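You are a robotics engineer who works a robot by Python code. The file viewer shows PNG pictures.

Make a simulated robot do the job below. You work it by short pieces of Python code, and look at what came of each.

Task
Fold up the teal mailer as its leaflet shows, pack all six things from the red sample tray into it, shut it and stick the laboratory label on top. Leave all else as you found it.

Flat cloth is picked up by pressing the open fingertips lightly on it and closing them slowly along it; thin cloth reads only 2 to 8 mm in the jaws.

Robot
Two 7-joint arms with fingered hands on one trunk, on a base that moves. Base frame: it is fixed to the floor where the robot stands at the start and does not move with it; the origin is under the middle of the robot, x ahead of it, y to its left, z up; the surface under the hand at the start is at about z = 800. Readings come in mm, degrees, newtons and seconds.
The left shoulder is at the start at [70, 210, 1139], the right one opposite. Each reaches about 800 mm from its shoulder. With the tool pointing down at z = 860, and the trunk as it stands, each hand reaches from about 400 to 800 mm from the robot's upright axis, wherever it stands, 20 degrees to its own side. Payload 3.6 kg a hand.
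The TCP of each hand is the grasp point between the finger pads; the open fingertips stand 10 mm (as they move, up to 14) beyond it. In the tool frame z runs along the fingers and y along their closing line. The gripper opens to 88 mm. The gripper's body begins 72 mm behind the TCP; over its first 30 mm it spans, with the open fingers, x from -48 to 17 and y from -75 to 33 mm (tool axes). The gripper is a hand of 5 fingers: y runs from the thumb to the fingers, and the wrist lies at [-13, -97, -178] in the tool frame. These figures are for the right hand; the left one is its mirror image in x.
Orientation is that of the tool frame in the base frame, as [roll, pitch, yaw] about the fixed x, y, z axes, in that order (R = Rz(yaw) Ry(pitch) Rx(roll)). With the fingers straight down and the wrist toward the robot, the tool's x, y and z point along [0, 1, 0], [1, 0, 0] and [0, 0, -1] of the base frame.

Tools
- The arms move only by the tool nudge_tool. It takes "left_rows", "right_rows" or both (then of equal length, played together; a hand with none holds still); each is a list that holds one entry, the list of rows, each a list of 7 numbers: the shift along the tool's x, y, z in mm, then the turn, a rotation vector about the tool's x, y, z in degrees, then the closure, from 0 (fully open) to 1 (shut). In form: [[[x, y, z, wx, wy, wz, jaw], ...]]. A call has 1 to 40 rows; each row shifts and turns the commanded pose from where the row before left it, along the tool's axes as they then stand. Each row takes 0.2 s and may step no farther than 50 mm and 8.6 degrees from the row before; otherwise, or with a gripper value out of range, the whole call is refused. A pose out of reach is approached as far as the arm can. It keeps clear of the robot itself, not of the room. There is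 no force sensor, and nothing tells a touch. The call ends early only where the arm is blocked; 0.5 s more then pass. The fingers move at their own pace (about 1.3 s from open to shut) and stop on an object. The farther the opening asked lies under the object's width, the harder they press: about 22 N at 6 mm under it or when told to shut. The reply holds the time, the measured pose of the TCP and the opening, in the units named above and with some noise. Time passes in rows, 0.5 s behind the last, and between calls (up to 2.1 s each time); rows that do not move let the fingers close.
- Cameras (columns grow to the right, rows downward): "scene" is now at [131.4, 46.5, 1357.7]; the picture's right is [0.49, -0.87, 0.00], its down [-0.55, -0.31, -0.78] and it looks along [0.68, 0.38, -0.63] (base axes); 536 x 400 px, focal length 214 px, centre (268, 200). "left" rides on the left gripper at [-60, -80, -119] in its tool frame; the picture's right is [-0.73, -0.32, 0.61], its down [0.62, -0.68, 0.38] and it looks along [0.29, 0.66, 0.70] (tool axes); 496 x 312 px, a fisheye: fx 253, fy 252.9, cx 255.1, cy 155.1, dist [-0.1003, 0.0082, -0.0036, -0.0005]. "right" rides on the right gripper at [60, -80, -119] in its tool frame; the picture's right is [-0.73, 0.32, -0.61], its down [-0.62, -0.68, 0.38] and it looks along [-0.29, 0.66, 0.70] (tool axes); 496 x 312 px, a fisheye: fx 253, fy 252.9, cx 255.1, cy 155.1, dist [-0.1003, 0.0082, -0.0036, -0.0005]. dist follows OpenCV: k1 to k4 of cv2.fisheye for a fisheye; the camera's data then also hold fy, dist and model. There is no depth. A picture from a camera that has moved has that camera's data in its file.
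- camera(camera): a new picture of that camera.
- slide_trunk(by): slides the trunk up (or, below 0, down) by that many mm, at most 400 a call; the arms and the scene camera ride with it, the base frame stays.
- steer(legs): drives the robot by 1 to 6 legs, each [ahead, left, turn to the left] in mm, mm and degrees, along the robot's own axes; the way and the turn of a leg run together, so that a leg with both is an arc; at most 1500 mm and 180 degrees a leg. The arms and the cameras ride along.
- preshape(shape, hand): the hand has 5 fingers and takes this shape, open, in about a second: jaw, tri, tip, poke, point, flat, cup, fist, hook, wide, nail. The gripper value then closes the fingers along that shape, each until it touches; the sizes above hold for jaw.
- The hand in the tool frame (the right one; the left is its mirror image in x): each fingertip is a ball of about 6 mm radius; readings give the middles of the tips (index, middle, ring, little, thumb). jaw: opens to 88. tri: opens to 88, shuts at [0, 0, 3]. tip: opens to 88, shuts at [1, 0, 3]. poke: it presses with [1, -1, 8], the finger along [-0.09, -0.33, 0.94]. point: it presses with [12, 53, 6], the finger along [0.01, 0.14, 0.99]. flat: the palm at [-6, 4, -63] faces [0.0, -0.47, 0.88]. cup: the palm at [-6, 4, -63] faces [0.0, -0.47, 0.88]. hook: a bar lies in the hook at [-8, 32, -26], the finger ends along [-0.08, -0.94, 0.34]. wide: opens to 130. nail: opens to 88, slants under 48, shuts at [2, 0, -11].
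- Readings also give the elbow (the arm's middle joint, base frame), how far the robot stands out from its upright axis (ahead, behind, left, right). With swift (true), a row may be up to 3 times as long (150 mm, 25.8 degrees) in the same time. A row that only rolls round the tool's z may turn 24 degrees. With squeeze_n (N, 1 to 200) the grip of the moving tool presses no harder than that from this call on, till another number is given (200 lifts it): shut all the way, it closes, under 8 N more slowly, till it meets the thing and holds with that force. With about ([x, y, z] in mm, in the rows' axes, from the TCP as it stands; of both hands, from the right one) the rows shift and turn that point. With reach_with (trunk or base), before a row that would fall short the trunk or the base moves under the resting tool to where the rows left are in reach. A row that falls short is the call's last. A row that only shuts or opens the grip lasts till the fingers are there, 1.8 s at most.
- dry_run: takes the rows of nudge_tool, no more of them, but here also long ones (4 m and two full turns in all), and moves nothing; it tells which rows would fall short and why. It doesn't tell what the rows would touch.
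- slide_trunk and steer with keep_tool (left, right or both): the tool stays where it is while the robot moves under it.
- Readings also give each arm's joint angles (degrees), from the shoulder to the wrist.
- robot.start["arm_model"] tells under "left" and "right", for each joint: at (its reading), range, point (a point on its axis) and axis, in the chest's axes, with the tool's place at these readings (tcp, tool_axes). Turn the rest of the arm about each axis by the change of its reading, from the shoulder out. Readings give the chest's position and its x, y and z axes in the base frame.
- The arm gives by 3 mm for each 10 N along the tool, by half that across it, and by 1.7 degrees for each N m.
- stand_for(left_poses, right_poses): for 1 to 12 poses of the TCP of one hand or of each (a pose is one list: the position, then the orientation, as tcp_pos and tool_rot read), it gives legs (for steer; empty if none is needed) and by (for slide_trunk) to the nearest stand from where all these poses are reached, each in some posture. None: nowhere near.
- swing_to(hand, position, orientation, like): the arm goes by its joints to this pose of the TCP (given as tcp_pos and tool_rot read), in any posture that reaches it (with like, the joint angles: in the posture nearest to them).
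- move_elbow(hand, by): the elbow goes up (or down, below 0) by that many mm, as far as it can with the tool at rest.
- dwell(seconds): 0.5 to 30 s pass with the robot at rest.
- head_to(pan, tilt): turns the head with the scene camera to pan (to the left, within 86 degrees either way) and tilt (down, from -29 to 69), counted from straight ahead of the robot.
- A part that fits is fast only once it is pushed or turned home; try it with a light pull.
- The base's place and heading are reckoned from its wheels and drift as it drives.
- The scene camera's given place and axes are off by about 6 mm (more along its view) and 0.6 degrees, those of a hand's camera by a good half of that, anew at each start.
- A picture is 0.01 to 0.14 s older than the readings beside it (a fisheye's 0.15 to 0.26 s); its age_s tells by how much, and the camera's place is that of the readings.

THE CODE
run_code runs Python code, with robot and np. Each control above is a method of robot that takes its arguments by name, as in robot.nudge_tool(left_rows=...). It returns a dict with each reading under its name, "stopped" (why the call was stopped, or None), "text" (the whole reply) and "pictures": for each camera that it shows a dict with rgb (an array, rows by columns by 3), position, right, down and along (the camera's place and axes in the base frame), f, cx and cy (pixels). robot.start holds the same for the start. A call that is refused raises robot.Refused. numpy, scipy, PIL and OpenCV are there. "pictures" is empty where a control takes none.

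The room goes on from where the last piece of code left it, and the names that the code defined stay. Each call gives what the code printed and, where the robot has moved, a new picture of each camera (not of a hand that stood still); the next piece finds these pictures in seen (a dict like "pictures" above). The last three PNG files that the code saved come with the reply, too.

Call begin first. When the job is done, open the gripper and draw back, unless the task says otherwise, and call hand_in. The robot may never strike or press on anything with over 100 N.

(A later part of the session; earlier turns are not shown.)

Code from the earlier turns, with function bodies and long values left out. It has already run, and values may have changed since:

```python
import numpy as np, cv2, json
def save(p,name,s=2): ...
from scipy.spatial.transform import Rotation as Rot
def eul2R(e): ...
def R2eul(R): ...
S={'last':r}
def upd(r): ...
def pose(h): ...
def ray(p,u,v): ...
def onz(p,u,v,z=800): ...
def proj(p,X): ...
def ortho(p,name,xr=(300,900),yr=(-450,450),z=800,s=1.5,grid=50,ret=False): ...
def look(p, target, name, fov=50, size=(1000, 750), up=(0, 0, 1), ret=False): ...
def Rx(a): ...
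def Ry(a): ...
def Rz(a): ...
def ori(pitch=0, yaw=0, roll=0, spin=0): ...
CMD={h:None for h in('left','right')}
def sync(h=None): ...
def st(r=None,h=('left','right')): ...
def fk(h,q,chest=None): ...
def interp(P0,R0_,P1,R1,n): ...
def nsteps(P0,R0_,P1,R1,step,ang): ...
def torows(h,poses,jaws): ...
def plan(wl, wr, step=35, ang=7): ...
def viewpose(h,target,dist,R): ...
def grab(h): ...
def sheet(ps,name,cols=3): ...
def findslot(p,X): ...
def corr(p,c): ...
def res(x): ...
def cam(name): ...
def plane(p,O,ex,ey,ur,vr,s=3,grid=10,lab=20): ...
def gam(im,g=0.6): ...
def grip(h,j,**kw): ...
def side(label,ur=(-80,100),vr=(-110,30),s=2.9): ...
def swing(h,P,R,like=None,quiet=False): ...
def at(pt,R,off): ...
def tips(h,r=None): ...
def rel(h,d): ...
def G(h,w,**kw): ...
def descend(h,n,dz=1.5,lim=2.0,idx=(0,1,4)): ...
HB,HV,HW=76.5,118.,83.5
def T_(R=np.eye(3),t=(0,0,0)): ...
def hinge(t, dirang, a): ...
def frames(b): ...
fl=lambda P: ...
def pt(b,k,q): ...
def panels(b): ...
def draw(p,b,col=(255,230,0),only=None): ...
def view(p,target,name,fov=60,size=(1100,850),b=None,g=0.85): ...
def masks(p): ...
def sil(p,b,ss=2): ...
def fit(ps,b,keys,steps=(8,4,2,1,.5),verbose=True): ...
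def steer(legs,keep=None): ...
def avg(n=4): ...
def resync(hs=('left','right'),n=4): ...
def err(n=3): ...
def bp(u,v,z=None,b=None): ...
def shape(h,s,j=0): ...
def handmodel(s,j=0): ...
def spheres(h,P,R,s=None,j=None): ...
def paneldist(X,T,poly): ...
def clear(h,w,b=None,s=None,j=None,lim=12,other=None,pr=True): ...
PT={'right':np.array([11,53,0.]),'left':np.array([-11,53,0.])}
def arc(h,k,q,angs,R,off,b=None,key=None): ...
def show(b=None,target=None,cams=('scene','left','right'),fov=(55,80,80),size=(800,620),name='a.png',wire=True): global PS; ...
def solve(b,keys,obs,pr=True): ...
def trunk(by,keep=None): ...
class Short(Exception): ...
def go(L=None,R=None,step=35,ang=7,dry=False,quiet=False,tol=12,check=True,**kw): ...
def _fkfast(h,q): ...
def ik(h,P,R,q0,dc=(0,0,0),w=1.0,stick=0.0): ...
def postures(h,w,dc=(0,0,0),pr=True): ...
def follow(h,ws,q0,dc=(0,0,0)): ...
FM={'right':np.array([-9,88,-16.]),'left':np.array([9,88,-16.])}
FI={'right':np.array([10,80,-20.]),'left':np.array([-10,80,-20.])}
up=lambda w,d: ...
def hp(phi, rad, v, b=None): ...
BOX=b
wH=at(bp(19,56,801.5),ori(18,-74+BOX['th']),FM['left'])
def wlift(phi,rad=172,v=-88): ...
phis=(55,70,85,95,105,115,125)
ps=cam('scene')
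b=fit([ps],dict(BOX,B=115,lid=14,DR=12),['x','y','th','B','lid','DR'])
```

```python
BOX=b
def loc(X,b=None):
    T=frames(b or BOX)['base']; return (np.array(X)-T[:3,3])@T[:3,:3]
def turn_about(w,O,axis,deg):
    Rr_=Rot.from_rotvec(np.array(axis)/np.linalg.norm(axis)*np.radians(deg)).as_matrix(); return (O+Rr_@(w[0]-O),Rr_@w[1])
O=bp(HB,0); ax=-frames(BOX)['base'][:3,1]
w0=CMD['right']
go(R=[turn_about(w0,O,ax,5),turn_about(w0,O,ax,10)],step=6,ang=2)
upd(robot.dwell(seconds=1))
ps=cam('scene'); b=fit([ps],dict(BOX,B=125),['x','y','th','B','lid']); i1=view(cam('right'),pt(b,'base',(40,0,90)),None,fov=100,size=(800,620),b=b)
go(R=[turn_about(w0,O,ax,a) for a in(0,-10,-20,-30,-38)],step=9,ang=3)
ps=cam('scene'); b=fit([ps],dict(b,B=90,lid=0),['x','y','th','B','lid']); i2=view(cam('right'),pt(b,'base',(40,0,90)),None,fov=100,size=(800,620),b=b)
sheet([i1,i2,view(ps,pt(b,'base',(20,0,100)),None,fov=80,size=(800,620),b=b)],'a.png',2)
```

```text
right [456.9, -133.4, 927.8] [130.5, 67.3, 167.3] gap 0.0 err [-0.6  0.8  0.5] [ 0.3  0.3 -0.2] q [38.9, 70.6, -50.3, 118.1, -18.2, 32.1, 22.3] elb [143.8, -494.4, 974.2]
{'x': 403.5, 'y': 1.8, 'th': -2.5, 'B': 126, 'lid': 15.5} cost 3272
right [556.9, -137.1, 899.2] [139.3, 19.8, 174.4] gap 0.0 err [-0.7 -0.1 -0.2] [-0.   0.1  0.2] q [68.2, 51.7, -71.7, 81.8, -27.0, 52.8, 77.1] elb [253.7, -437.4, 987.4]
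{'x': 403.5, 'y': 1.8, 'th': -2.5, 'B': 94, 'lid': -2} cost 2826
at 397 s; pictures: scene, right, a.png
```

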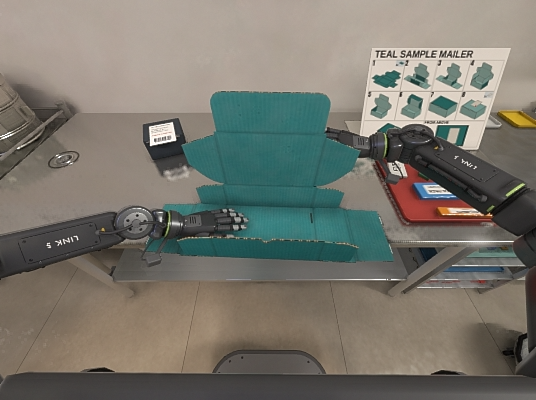

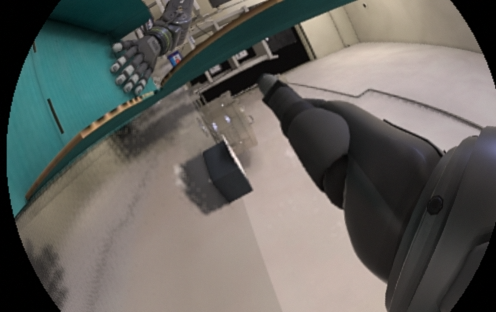

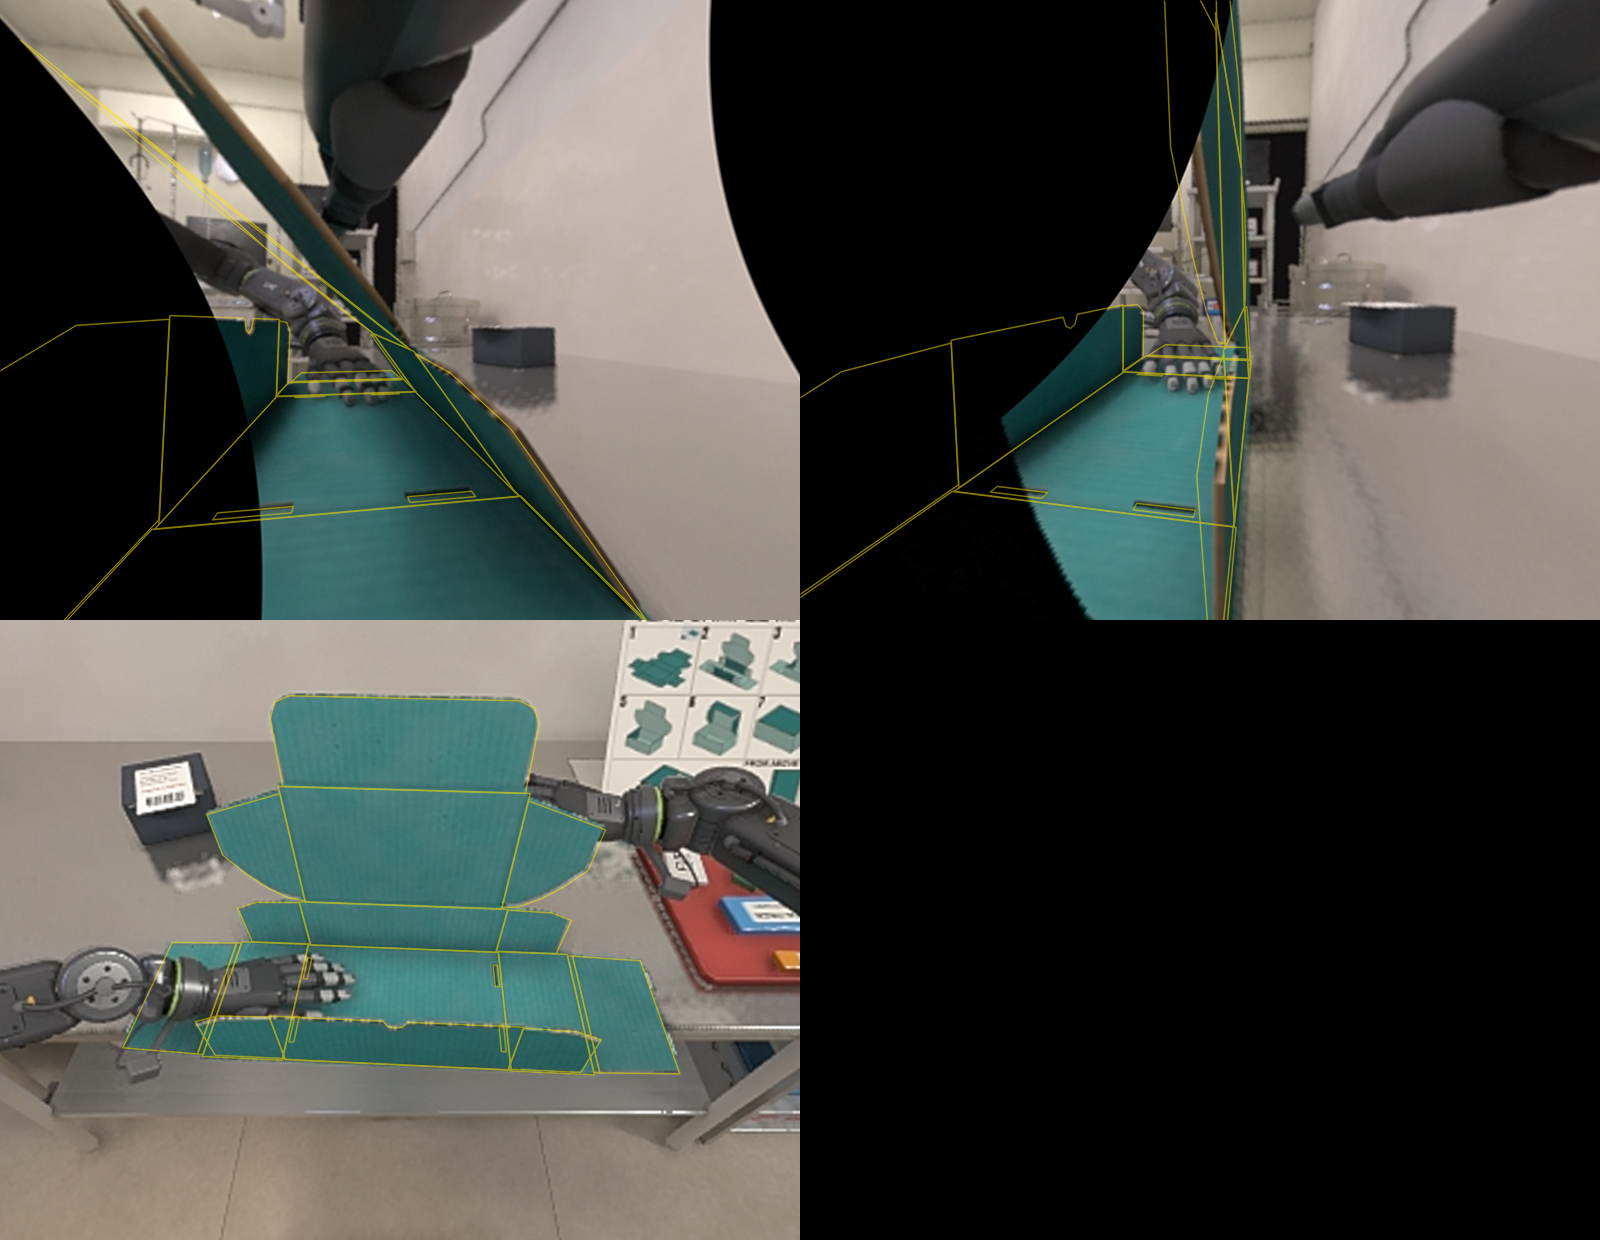

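```python
BOX=dict(b,B=92,lid=0,DR=3)
G('right',[rel('right',[15,-110,20])],step=20)
def cl2(h,w,b,skip=(),lim=15,**kw):
    return [(float(a),k,n) for a,k,n in clear(h,w,b,lim=lim,pr=False,**kw) if k not in skip][:5]
for u,v,yw,pi in[(10,0,-88,16),(15,10,-86,16),(15,20,-84,16)]:
    w=at(bp(u,v,802),ori(pi,yw+BOX['th']),FM['left']); print(u,v,yw,cl2('left',w,BOX,('base','table','SL'),lim=20))
def wear(k,a,t=56,zz=22,b=None,yaw=None,pitch=18):
    b=dict(b or BOX); b[k]=a; h='right' if k[1]=='R' else 'left'; sg=1 if h=='right' else -1
    ys=1 if k in('FL','BR') else -1
    q=pt(b,k,(t,ys*zz,-7.5))
    if yaw is None: yaw=np.interp(a,[0,60,120],[45,70,92]) if k[0]=='F' else np.interp(a,[0,60,120],[92,82,66])
    return at(q,ori(pitch,sg*yaw+b['th']),PT[h])
for k in('FR','BR'):
    for a in(-10,0,30,60,90,120):
        w=wear(k,a); print(k,a,loc(w[0]+w[1]@PT['right']).round(),cl2('right',w,dict(BOX,**{'FR':85,k:max(a,0)}),s='point'))
postures('right',wear('FR',0)); postures('right',wear('FR',120)); postures('right',wear('BR',0));
```

```text
right [572.3, -247.6, 921.2] [139.3, 19.9, 174.4] gap 0.0 err [-0.3 -0.6  1.8] [-0.   0.   0.2] q [70.8, 54.2, -68.6, 63.9, -24.5, 72.9, 73.2] elb [245.8, -444.2, 1001.1]
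10 0 -88 [(-14.3, 'FL', 'cam'), (12.4, 'FL', 'camarm')]
15 10 -86 [(-9.9, 'FL', 'cam'), (16.2, 'FL', 'camarm'), (18.9, 'B', 'f3')]
15 20 -84 [(-4.2, 'FL', 'cam'), (19.2, 'FL', 'camarm'), (19.9, 'B', 'f3')]
FR -10 [ -93. -169.   22.] [(9.8, 'FR', 'f0')]
FR 0 [ -83. -171.   22.] [(0.2, 'FR', 'f0')]
FR 30 [ -54. -167.   21.] [(0.2, 'FR', 'f0'), (14.1, 'SR', 'f0')]
FR 60 [ -31. -149.   21.] [(0.2, 'FR', 'f0'), (13.5, 'SR', 'f0')]
FR 90 [ -20. -123.   21.] [(0.2, 'FR', 'f0'), (13.2, 'SR', 'f0'), (13.7, 'base', 'f0')]
FR 120 [-24. -93.  21.] [(0.2, 'FR', 'f0'), (13.3, 'base', 'f0')]
BR -10 [  93. -169.   23.] [(9.8, 'BR', 'f0'), (11.7, 'BR', 'th')]
BR 0 [  83. -171.   22.] [(0.2, 'BR', 'f0'), (8.0, 'BR', 'th')]
BR 30 [  54. -167.   21.] [(0.2, 'BR', 'f0'), (13.9, 'SR', 'f0')]
BR 60 [  31. -149.   20.] [(0.2, 'BR', 'f0'), (13.1, 'SR', 'f0'), (14.9, 'table', 'f0')]
BR 90 [  20. -122.   20.] [(0.2, 'BR', 'f0'), (12.7, 'SR', 'f0'), (13.2, 'base', 'f0'), (14.5, 'table', 'f0'), (14.9, 'FR', 'f0')]
BR 120 [ 24. -93.  20.] [(0.2, 'BR', 'f0'), (1.3, 'FR', 'th'), (7.0, 'FR', 'f0'), (12.9, 'base', 'f0'), (14.1, 'FR', 'palm')]
  no posture
  margin 29 [ 67.  67. -83. 115. -56.  45. 114.] elbow [ 188. -484. 1001.] wrist [ 398. -288.  944.]
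  margin 29 [ 48.  65. -61. 115. 116. -52. -60.] elbow [ 177. -479.  963.] wrist [ 398. -288.  944.]
  margin 19 [ 80.  59. -95.  83. -36.  62.  92.] elbow [ 233. -461. 1020.] wrist [ 501. -370.  946.]
  margin 14 [ 65.  58. -73.  83. 132. -67. -81.] elbow [ 225. -459.  985.] wrist [ 501. -370.  946.]
at 399 s; pictures: scene, right
```

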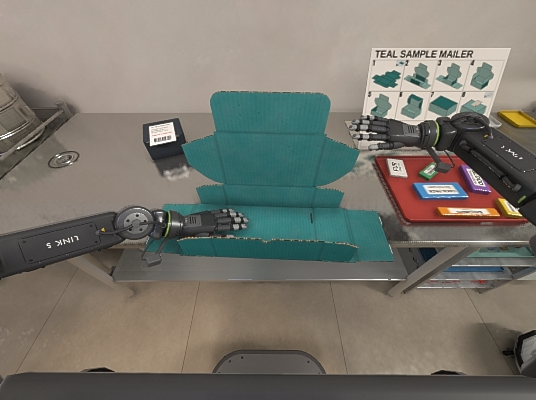

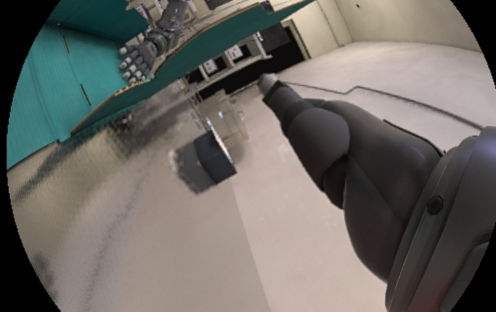

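```python
def pathcheck(h,ws,b=None,skip=(),lim=6,**kw):
    out=plan(ws if h=='left' else None,ws if h=='right' else None,15,5)[h][0]; worst=[]
    for i,w in enumerate(out):
        c=cl2(h,w,b or BOX,skip,lim=lim,**kw)
        if c: worst.append((c[0],i))
    worst.sort(); print(h,'path',len(out),'steps; worst',worst[:4]); return worst
ws=[rel('left',[0,0,15]),rel('left',[-30,130,30]),rel('left',[-20,150,170])]
pathcheck('left',ws,skip=('base','table','SL'))
G('left',ws,step=15)
steer([[-70,0,0]]); resync()
shape('left','jaw',0.3); shape('right','point')
ps=cam('scene'); BOX=fit([ps],BOX,['x','y','th','B','lid']); view(ps,pt(BOX,'base',(20,0,100)),'a.png',fov=75,b=BOX)
for u,v,yw in[(0,0,-45),(5,-10,-50),(0,10,-55)]:
    w=(bp(u,v,809),ori(1.2,yw+BOX['th'])); print(u,v,yw,cl2('left',w,dict(BOX,BR=120,FR=120),('base','table'),lim=25))
postures('left',w);
```

```text
left path 20 steps; worst [((5.8, 'FL', 'th'), 7)]
left [376.4, 282.1, 931.5] [162.2, 0.0, 18.2] gap 0.0 err [ 1.4 -0.9  2.4] [ 0.2  0.1 -0.1] q [68.1, 94.5, -66.3, 117.9, -41.6, 57.3, 118.0] elb [61.3, 517.4, 1063.9]
base [-85.9, 0.5, -0.2] None
left [303.9, 283.0, 930.2] [162.2, -0.1, 18.2] gap 0.0 err [0. 0. 0.] [0. 0. 0.] q [68.1, 94.5, -66.3, 117.9, -41.5, 57.4, 118.0] elb [-10.0, 515.6, 1064.7]
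right [501.9, -246.8, 921.8] [139.4, 19.9, 174.3] gap 0.0 err [0. 0. 0.] [0. 0. 0.] q [70.8, 54.3, -68.6, 64.1, -24.6, 72.8, 73.3] elb [175.5, -445.1, 999.7]
left jaw [[-4.3, 35.5, 3.1], [8.6, 35.5, 2.7], [22.9, 36.9, -0.7], [35.9, 38.0, -11.2], [0.6, -36.8, 3.2]] None
right point [[11.9, 49.1, 1.5], [-7.7, -6.0, -48.3], [-21.4, -7.5, -51.8], [-31.4, -8.3, -55.3], [15.0, 26.1, -23.4]] None
{'x': 404.5, 'y': 2.8, 'th': -1.9, 'B': 92, 'lid': 1} cost 2091
0 0 -45 [(10.8, 'B', 'f3'), (20.1, 'B', 'f2'), (23.2, 'B', 'palm'), (23.3, 'lid', 'palm'), (23.9, 'lid', 'f3')]
5 -10 -50 [(6.5, 'B', 'f3'), (16.6, 'B', 'f2'), (17.5, 'B', 'palm'), (17.6, 'lid', 'palm'), (19.2, 'lid', 'f3')]
0 10 -55 [(12.7, 'B', 'f3'), (22.1, 'B', 'palm'), (22.2, 'lid', 'palm'), (23.4, 'B', 'f2'), (23.7, 'lid', 'f3')]
  margin 32 [ 80.  37. -91. 108.  69. -49.  19.] elbow [ 241.  370. 1011.] wrist [361. 104. 985.]
at 413 s; pictures: scene, right, left, a.png
```

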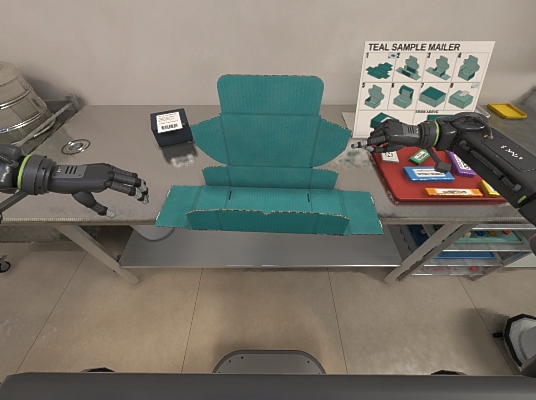

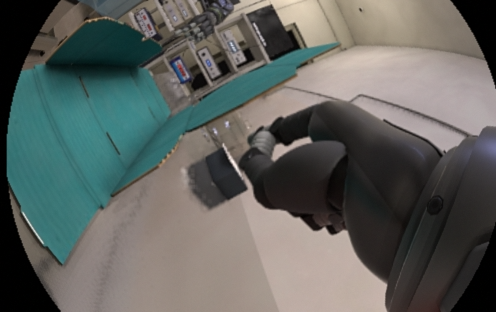

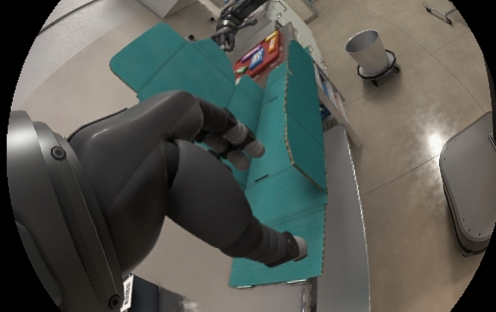

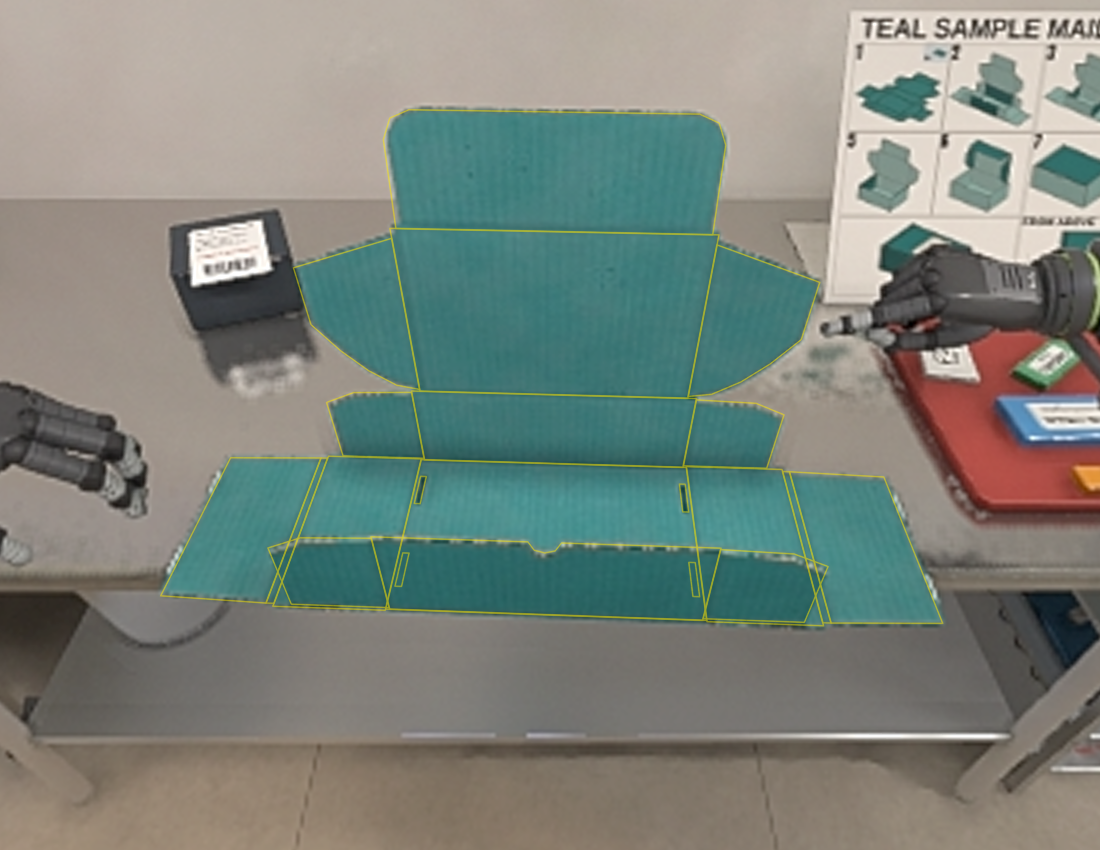

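```python
BOX.update(lid=0.5)
wH=(bp(0,-10,808.5),ori(0,-60+BOX['th']))
print(cl2('left',wH,dict(BOX,BR=120,FR=120),('base','table'),lim=25))
ws=[([330,200,990],ori(5,-60)),up(wH,150)]; pathcheck('left',ws)
G('left',[ws[0]]); swing('left',*ws[1],like=[80,37,-91,108,69,-49,19])
G('left',[up(wH,12)],step=20); G('left',[wH],step=3); print(err(2)); print(tips('left').round(1))
def wear(k,a,t=56,zz=20,b=None,yaw=None,pitch=18):
    b=dict(b or BOX); b[k]=a; h='right' if k[1]=='R' else 'left'; sg=1 if h=='right' else -1
    ys=1 if k in('FL','BR') else -1
    q=pt(b,k,(t,ys*zz,-7.5))
    if yaw is None: yaw=np.interp(a,[0,60,120],[62,75,92]) if k[0]=='F' else np.interp(a,[0,60,120],[92,86,80])
    return at(q,ori(pitch,sg*yaw+b['th']),PT[h])
w=wear('FR',-12); o=postures('right',w)
for a in(-12,0,30,60,90,120): print(a,cl2('right',wear('FR',a),dict(BOX,FR=max(a,0))))
follow('right',[wear('FR',a) for a in(0,60,120)],[67,67,-83,115,-56,45,114])
```

```text
[(13.8, 'B', 'f3'), (20.5, 'BR', 'f0'), (21.2, 'B', 'palm'), (21.4, 'lid', 'palm'), (23.8, 'lid', 'f3')]
left path 23 steps; worst []
left [331.7, 198.6, 988.4] [174.9, 0.1, 30.0] gap 62.1 err [ 1.7 -1.4 -1.6] [-0.1  0.   0. ] q [79.6, 74.3, -57.2, 124.5, -72.8, 68.4, 171.3] elb [91.8, 498.6, 1052.0]
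left [403.9, -8.1, 958.8] [179.4, -0.2, 27.8] gap 55.3 err [-0.3 -0.9  0.3] [-0.4 -0.5 -0.3] q [91.4, 32.9, -78.6, 105.8, 86.6, -64.5, 12.3] elb [256.9, 347.9, 1077.2]
left [404.7, -5.4, 828.3] [177.7, -0.4, 28.1] gap 61.1 err [0.5 1.8 7.8] [-1.8 -1.4 -0. ] q [76.9, 34.4, -85.8, 106.3, 70.6, -51.4, 12.4] elb [247.0, 357.7, 1006.3]
left [405.1, -6.0, 815.8] [178.6, -0.5, 28.2] gap 60.3 err [0.9 1.2 7.3] [-1.  -1.1  0.1] q [76.0, 33.9, -86.5, 105.6, 69.3, -51.2, 12.6] elb [246.4, 353.8, 1002.8]
{'left': array([0. , 1.2, 6. ]), 'right': array([-1.3, -0.3,  0.5])}
[[416.7 -40.8 811.9]
 [429.5 -35.3 812.6]
 [442.5 -28.8 815.7]
 [452.1 -22.9 826. ]
 [385.9  25.8 811.5]]
  margin 14 [ 34.  88. -60. 130. -73.  21. 137.] elbow [  13. -519. 1045.] wrist [ 226. -345.  944.]
  margin 14 [  6.  87. -31. 130. 105. -23. -42.] elbow [   9. -519. 1037.] wrist [ 226. -345.  944.]
-12 [(11.7, 'FR', 'f0')]
0 [(0.2, 'FR', 'f0'), (13.8, 'SR', 'f0')]
30 [(0.2, 'FR', 'f0'), (12.1, 'SR', 'f0')]
60 [(0.2, 'FR', 'f0'), (11.5, 'SR', 'f0'), (13.3, 'table', 'f0')]
90 [(0.2, 'FR', 'f0'), (11.2, 'SR', 'f0'), (11.8, 'base', 'f0'), (13.0, 'table', 'f0')]
120 [(0.2, 'FR', 'f0'), (11.3, 'base', 'f0'), (13.1, 'table', 'f0')]
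  e 0.0 m 16 [ 39.  87. -64. 128. -71.  23. 136.] elb [  19. -518. 1040.] wr [ 238. -348.  944.]
  e 0.0 m 35 [ 61.  71. -79. 109. -56.  39. 117.] elb [  94. -495. 1011.] wr [ 334. -341.  943.]
  e 0.0 m 31 [ 72.  56. -89.  96. -47.  50. 105.] elb [ 168. -451. 1009.] wr [ 402. -287.  942.]
at 424 s; pictures: scene, left
```

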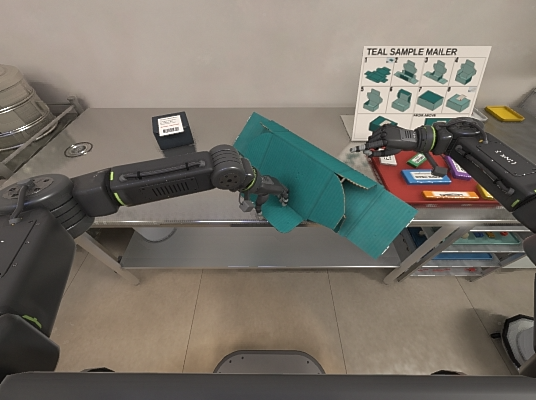

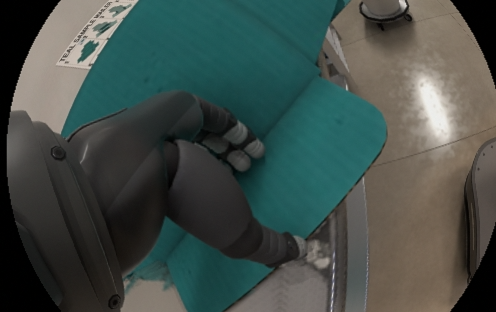

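```python
ps=cam('scene'); view(ps,[440,-70,820],'a.png',fov=65,size=(1400,1000))
view(cam('right'),[430,-60,830],'b.png',fov=110,size=(1300,900))
ortho(ps,'c.png',xr=(200,750),yr=(-450,200),z=810,s=2)
```

```text
at 424 s; pictures: a.png, b.png, c.png
```

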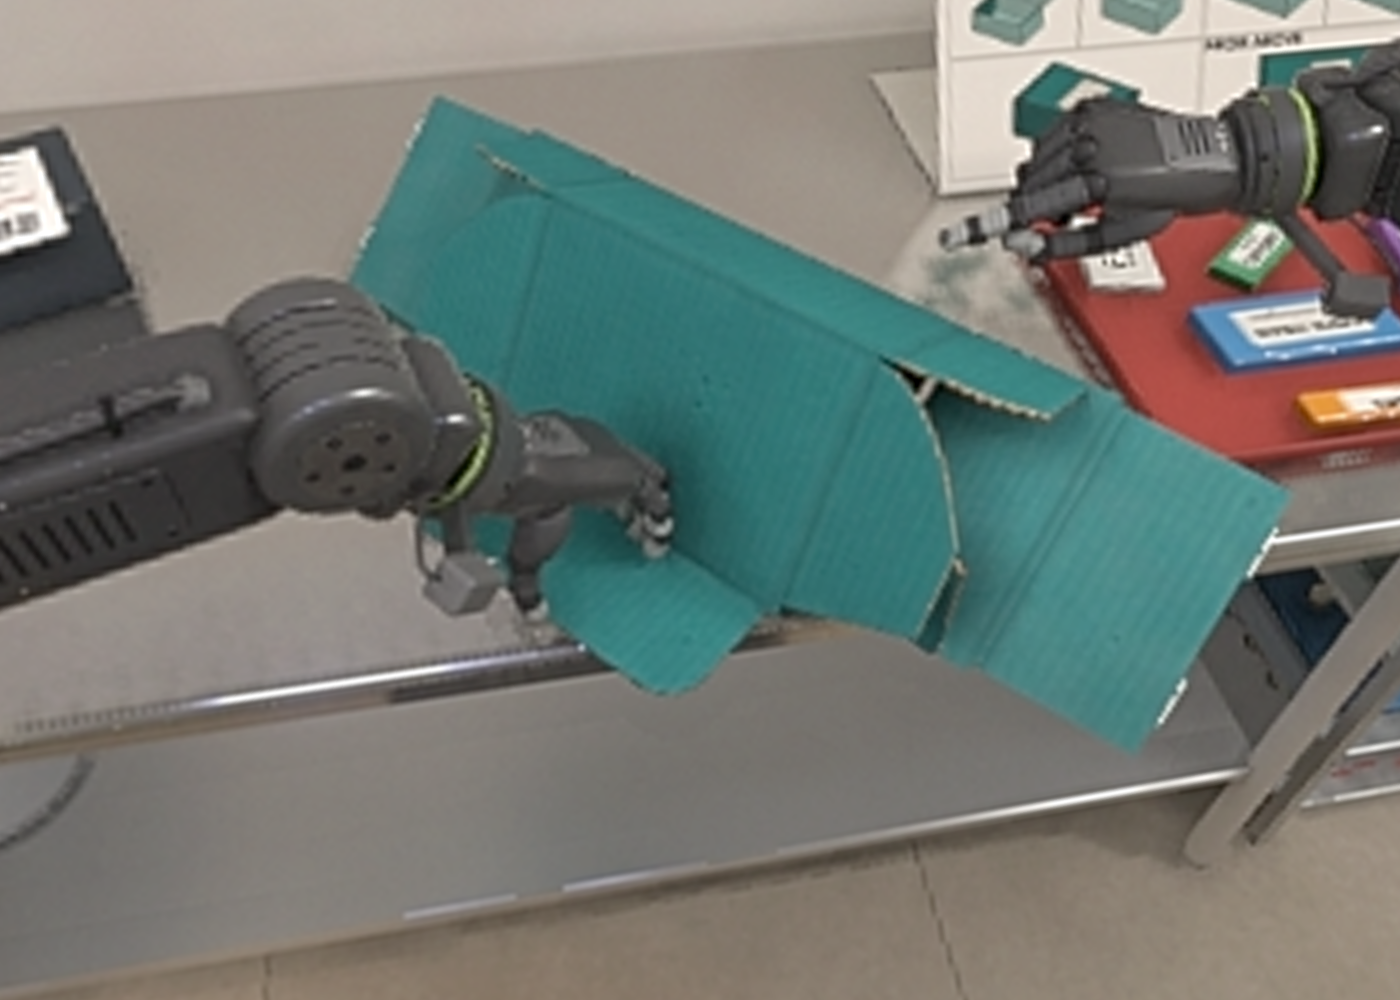

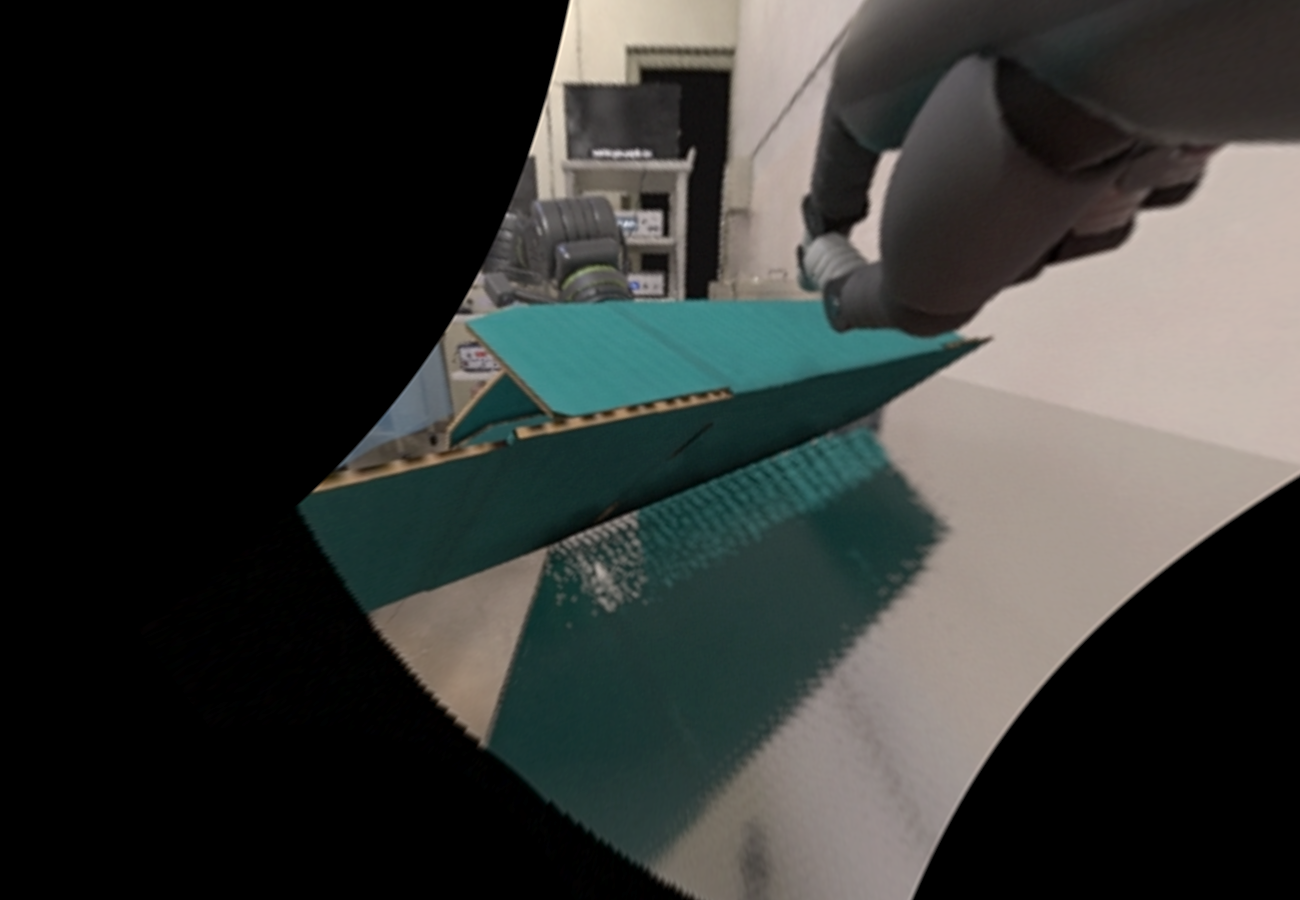

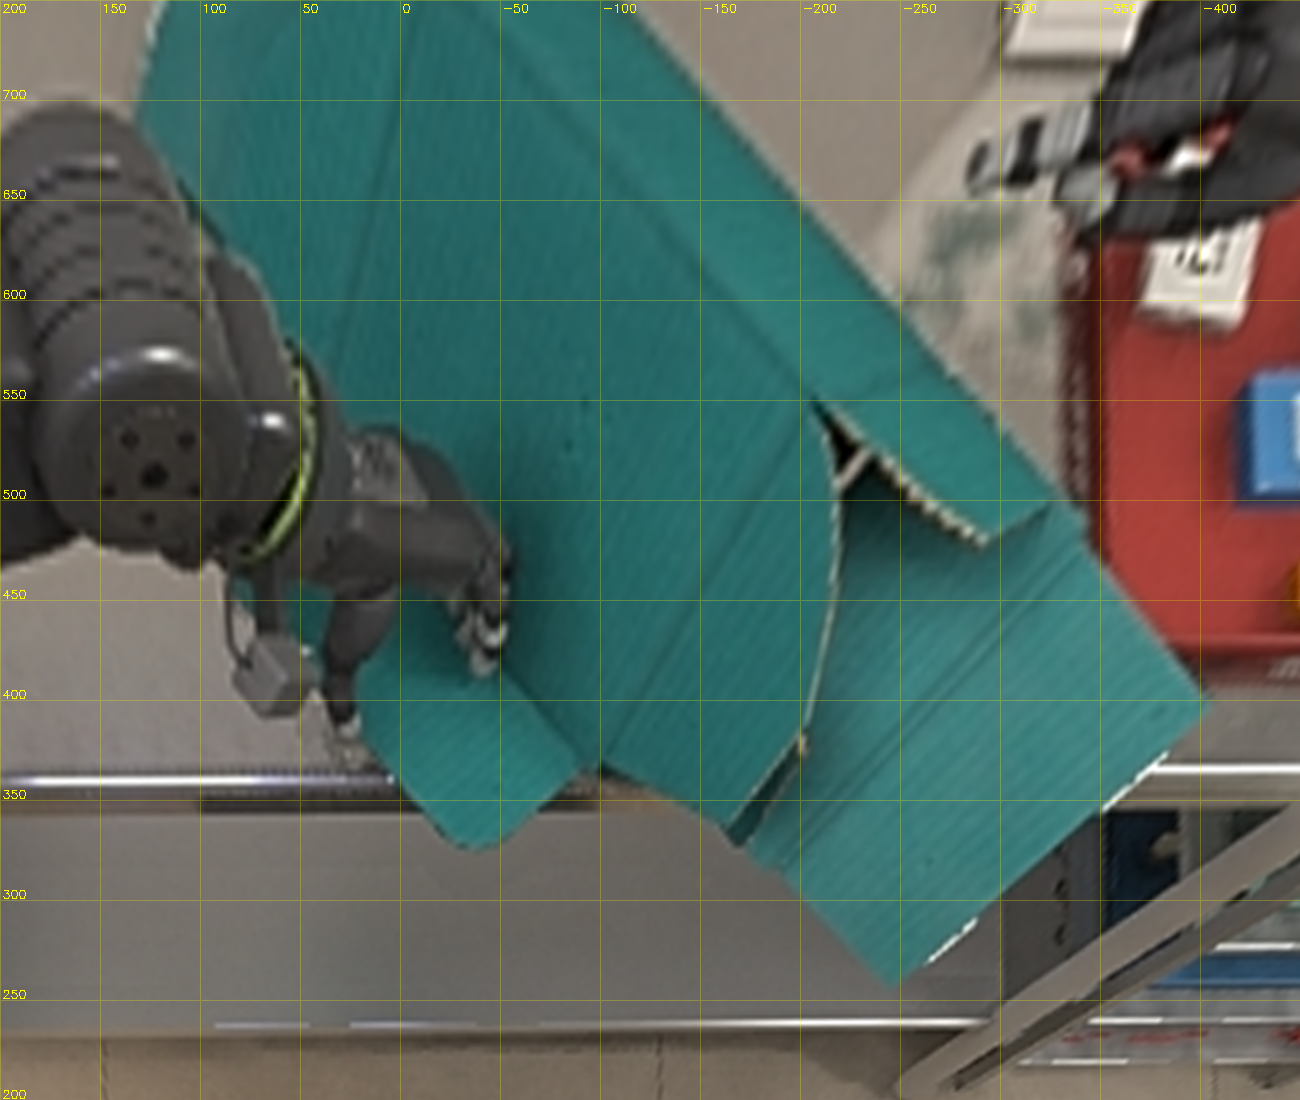

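```python
V=look(ps,[440,-70,820],None,fov=65,size=(1400,1000))
obs=[(V,'IR',(81,72),(1288,492)),(V,'IR',(81,-72),(1140,752)),(V,'IL',(81,-72),(437,96)),(V,'lid',(0,-108),(885,357)),(V,'lid',(0,108),(552,195)),
 (V,'lid',(148.5,-108),(778,605)),(V,'DR',(73,66),(955,563)),(V,'DR',(73,116),(918,638)),(V,'BR',(73,68),(1050,417)),(V,'BR',(73,2),(1085,392)),(V,'T',(73,-96),(665,693))]
b=solve(dict(BOX,x=480,y=-120,th=-45,pitch=30,z=840,B=120,lid=60,T=-30,F=160),['x','y','z','th','pitch','B','lid','T','DR','BR'],obs)
print(pt(b,'base',(-HB,0)),pt(b,'base',(HB,0)))
sheet([view(ps,[440,-70,820],None,fov=65,size=(800,620),b=b),view(cam('right'),[430,-60,830],None,fov=110,size=(800,620),b=b)],'a.png',2)
```

```text
{'x': 498.4, 'y': -83.7, 'z': 878.2, 'th': -48.7, 'pitch': 17.5, 'B': 139.0, 'lid': 84.8, 'T': -62.7, 'DR': -5.6, 'BR': -1.3} res [  2.4   2.6  -3.1  -2.1   0.4   2.4  -3.8  -1.8  -1.7  -1.   -0.7   8.9   0.3 -10.9  -3.8   1.7  -1.9   2.5   6.9  -0.5   5.8  -0. ]
[450.2 -28.9 855.2] [ 546.6 -138.5  901.2]
at 424 s; pictures: a.png
```

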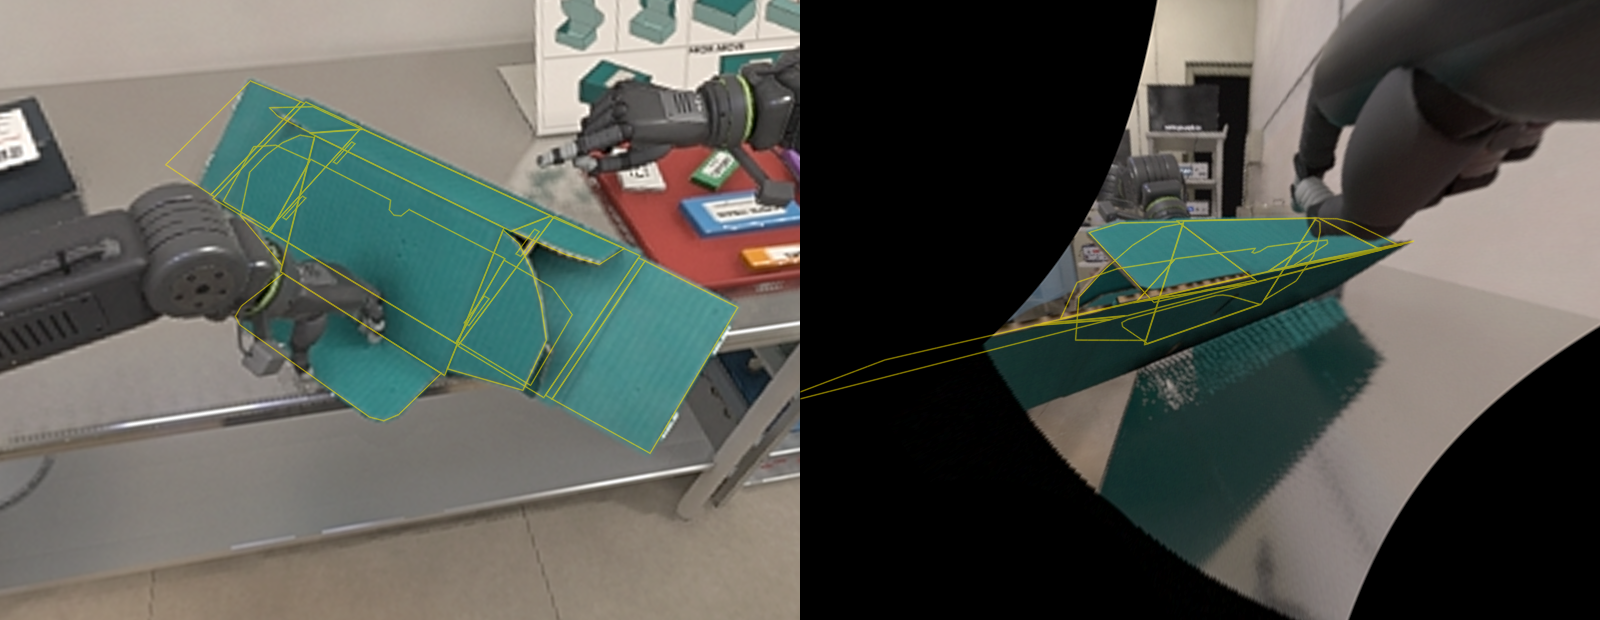

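```python
G('right',[rel('right',[-30,-70,90])],step=20)
ims=[]
for dz in(25,30,35,40):
    G('left',[rel('left',[0,0,dz])],step=6)
    ims.append(view(cam('scene'),[460,-70,850],None,fov=70,size=(800,600)))
sheet(ims,'a.png',2)
```

```text
right [472.8, -315.6, 1011.3] [139.4, 20.0, 174.4] gap 0.0 err [ 0.8  1.2 -0.2] [-0.1 -0.1  0.2] q [100.6, 62.3, -103.8, 62.3, -5.1, 80.7, 69.7] elb [148.9, -472.1, 1088.4]
left [402.9, -8.3, 833.8] [-180.0, -0.1, 28.0] gap 61.5 err [-1.3 -1.1  0.3] [ 0.  -0.1 -0.1] q [79.0, 33.5, -86.0, 106.3, 72.7, -54.2, 12.9] elb [250.2, 352.8, 1016.6]
left [405.3, -6.3, 864.6] [-179.9, -0.1, 28.0] gap 61.3 err [1.1 0.9 1.1] [ 0.1 -0.  -0.1] q [81.7, 33.5, -83.9, 106.7, 75.9, -57.2, 12.8] elb [254.2, 357.1, 1028.8]
left [404.5, -8.9, 897.6] [-180.0, -0.1, 28.0] gap 61.4 err [ 0.3 -1.7 -0.9] [ 0.  -0.1 -0.1] q [84.7, 33.3, -81.4, 107.0, 79.4, -60.5, 12.9] elb [254.6, 352.3, 1046.4]
left [403.8, -7.5, 937.9] [-180.0, -0.1, 28.0] gap 61.4 err [-0.4 -0.3 -0.6] [ 0.  -0.1 -0.1] q [88.1, 33.0, -79.2, 106.4, 83.3, -63.5, 12.6] elb [260.2, 351.4, 1067.4]
at 433 s; pictures: scene, right, left, a.png
```

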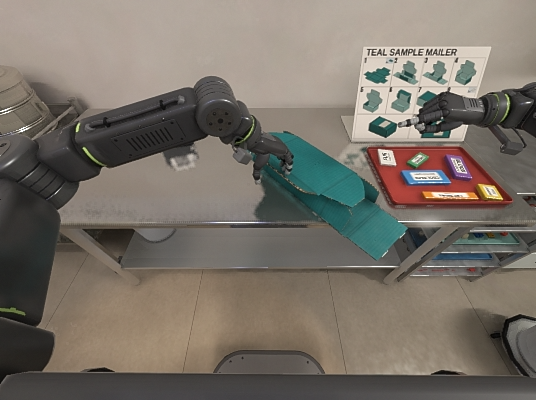

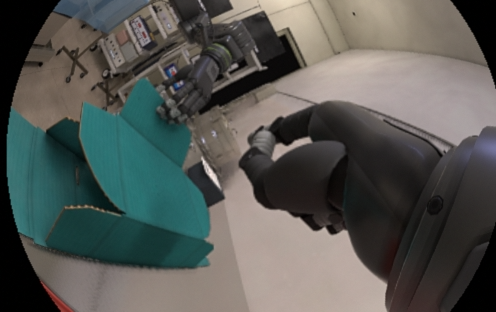

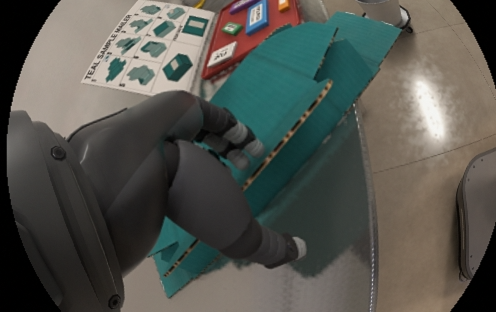

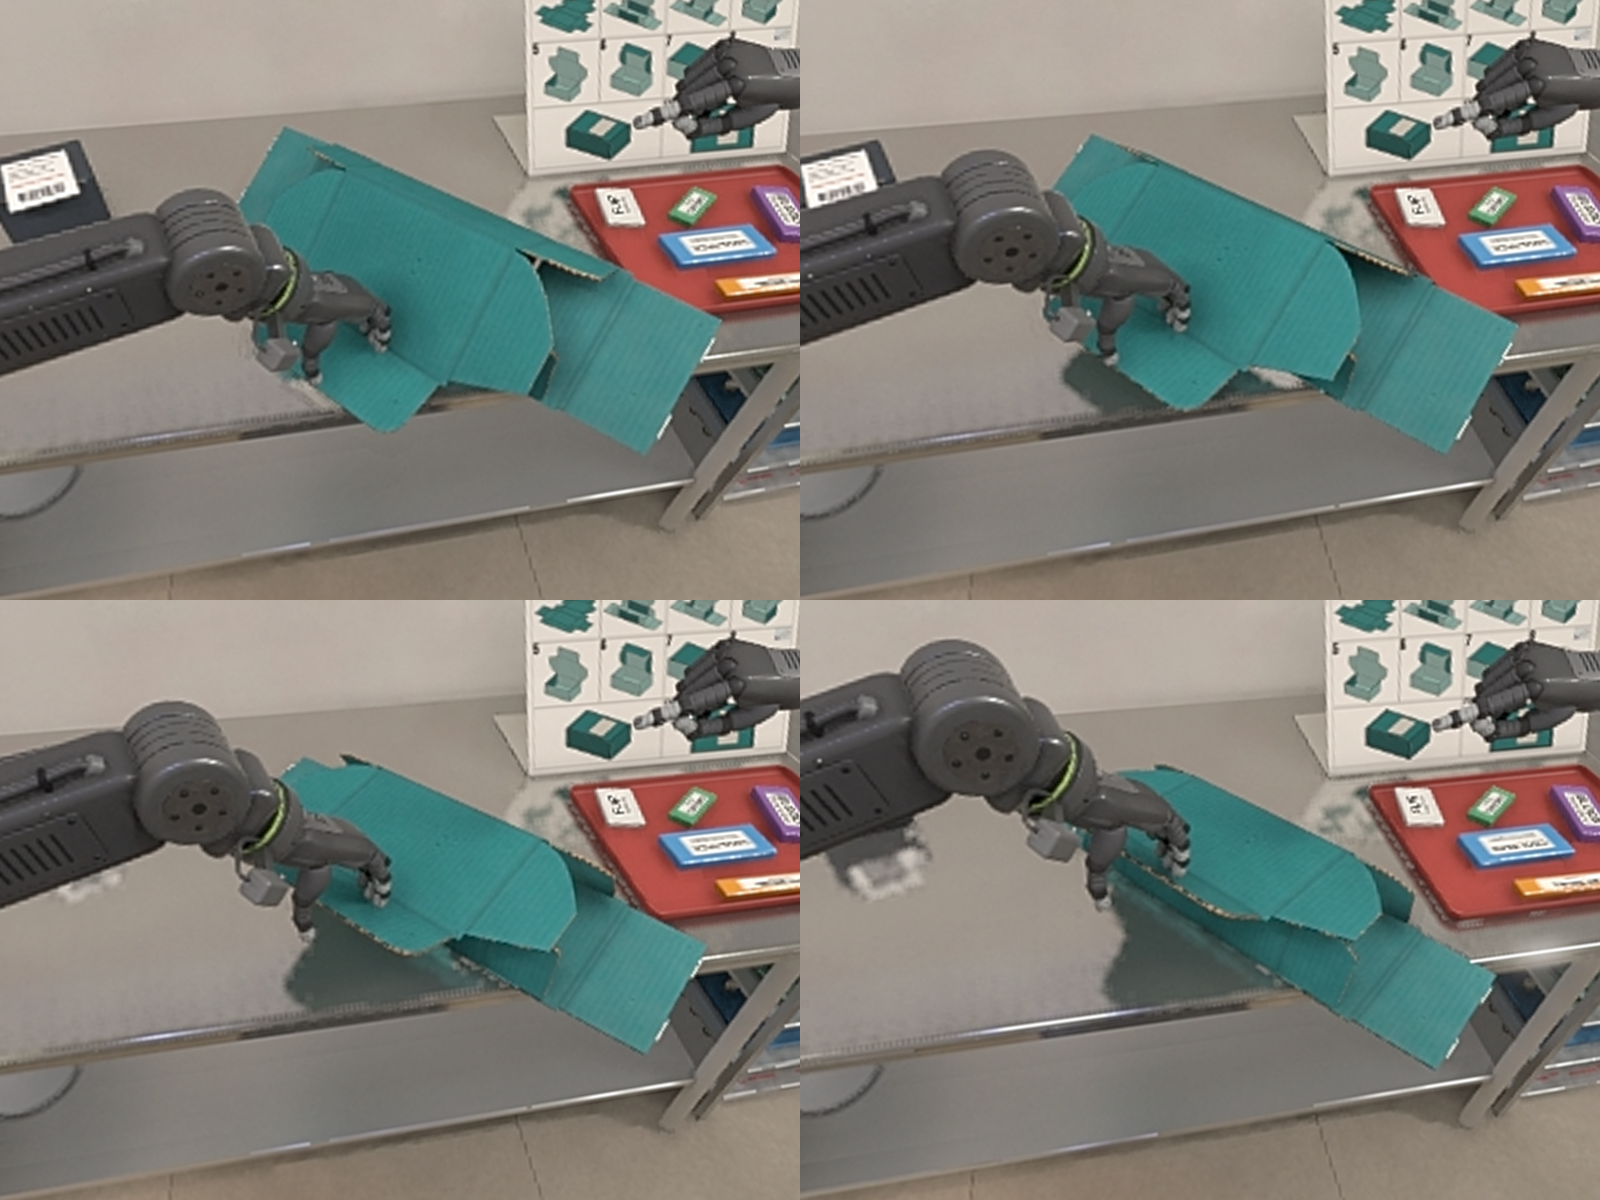

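```python
ims=[]
for d in([12,-13,30],[14,-15,30],[10,-11,30],[0,0,30]):
    G('left',[rel('left',d)],step=6)
    ims.append(view(cam('scene'),[460,-70,900],None,fov=70,size=(800,600)))
sheet(ims,'a.png',2)
```

```text
left [416.0, -21.6, 969.3] [-179.9, -0.1, 28.0] gap 61.7 err [-0.2 -1.4  0.8] [ 0.1 -0.  -0.1] q [90.9, 29.1, -77.3, 101.1, 86.4, -66.4, 11.2] elb [265.4, 331.1, 1084.8]
left [430.5, -34.6, 998.2] [-180.0, -0.1, 28.0] gap 61.7 err [ 0.3  0.6 -0.3] [ 0.  -0.1 -0.1] q [93.7, 24.9, -75.5, 94.4, 89.0, -69.1, 8.9] elb [272.8, 313.0, 1097.8]
left [440.5, -45.8, 1027.0] [-180.0, -0.1, 28.0] gap 61.7 err [ 0.3  0.4 -1.5] [ 0.  -0.1 -0.1] q [99.5, 21.8, -77.5, 88.2, 94.2, -69.3, 6.7] elb [273.0, 295.7, 1123.8]
left [439.2, -46.9, 1056.7] [-180.0, -0.1, 28.0] gap 61.7 err [-1.  -0.7 -1.8] [ 0.  -0.1 -0.1] q [104.2, 21.2, -79.9, 85.7, 98.8, -69.1, 5.7] elb [270.8, 293.9, 1151.9]
at 440 s; pictures: scene, left, a.png
```

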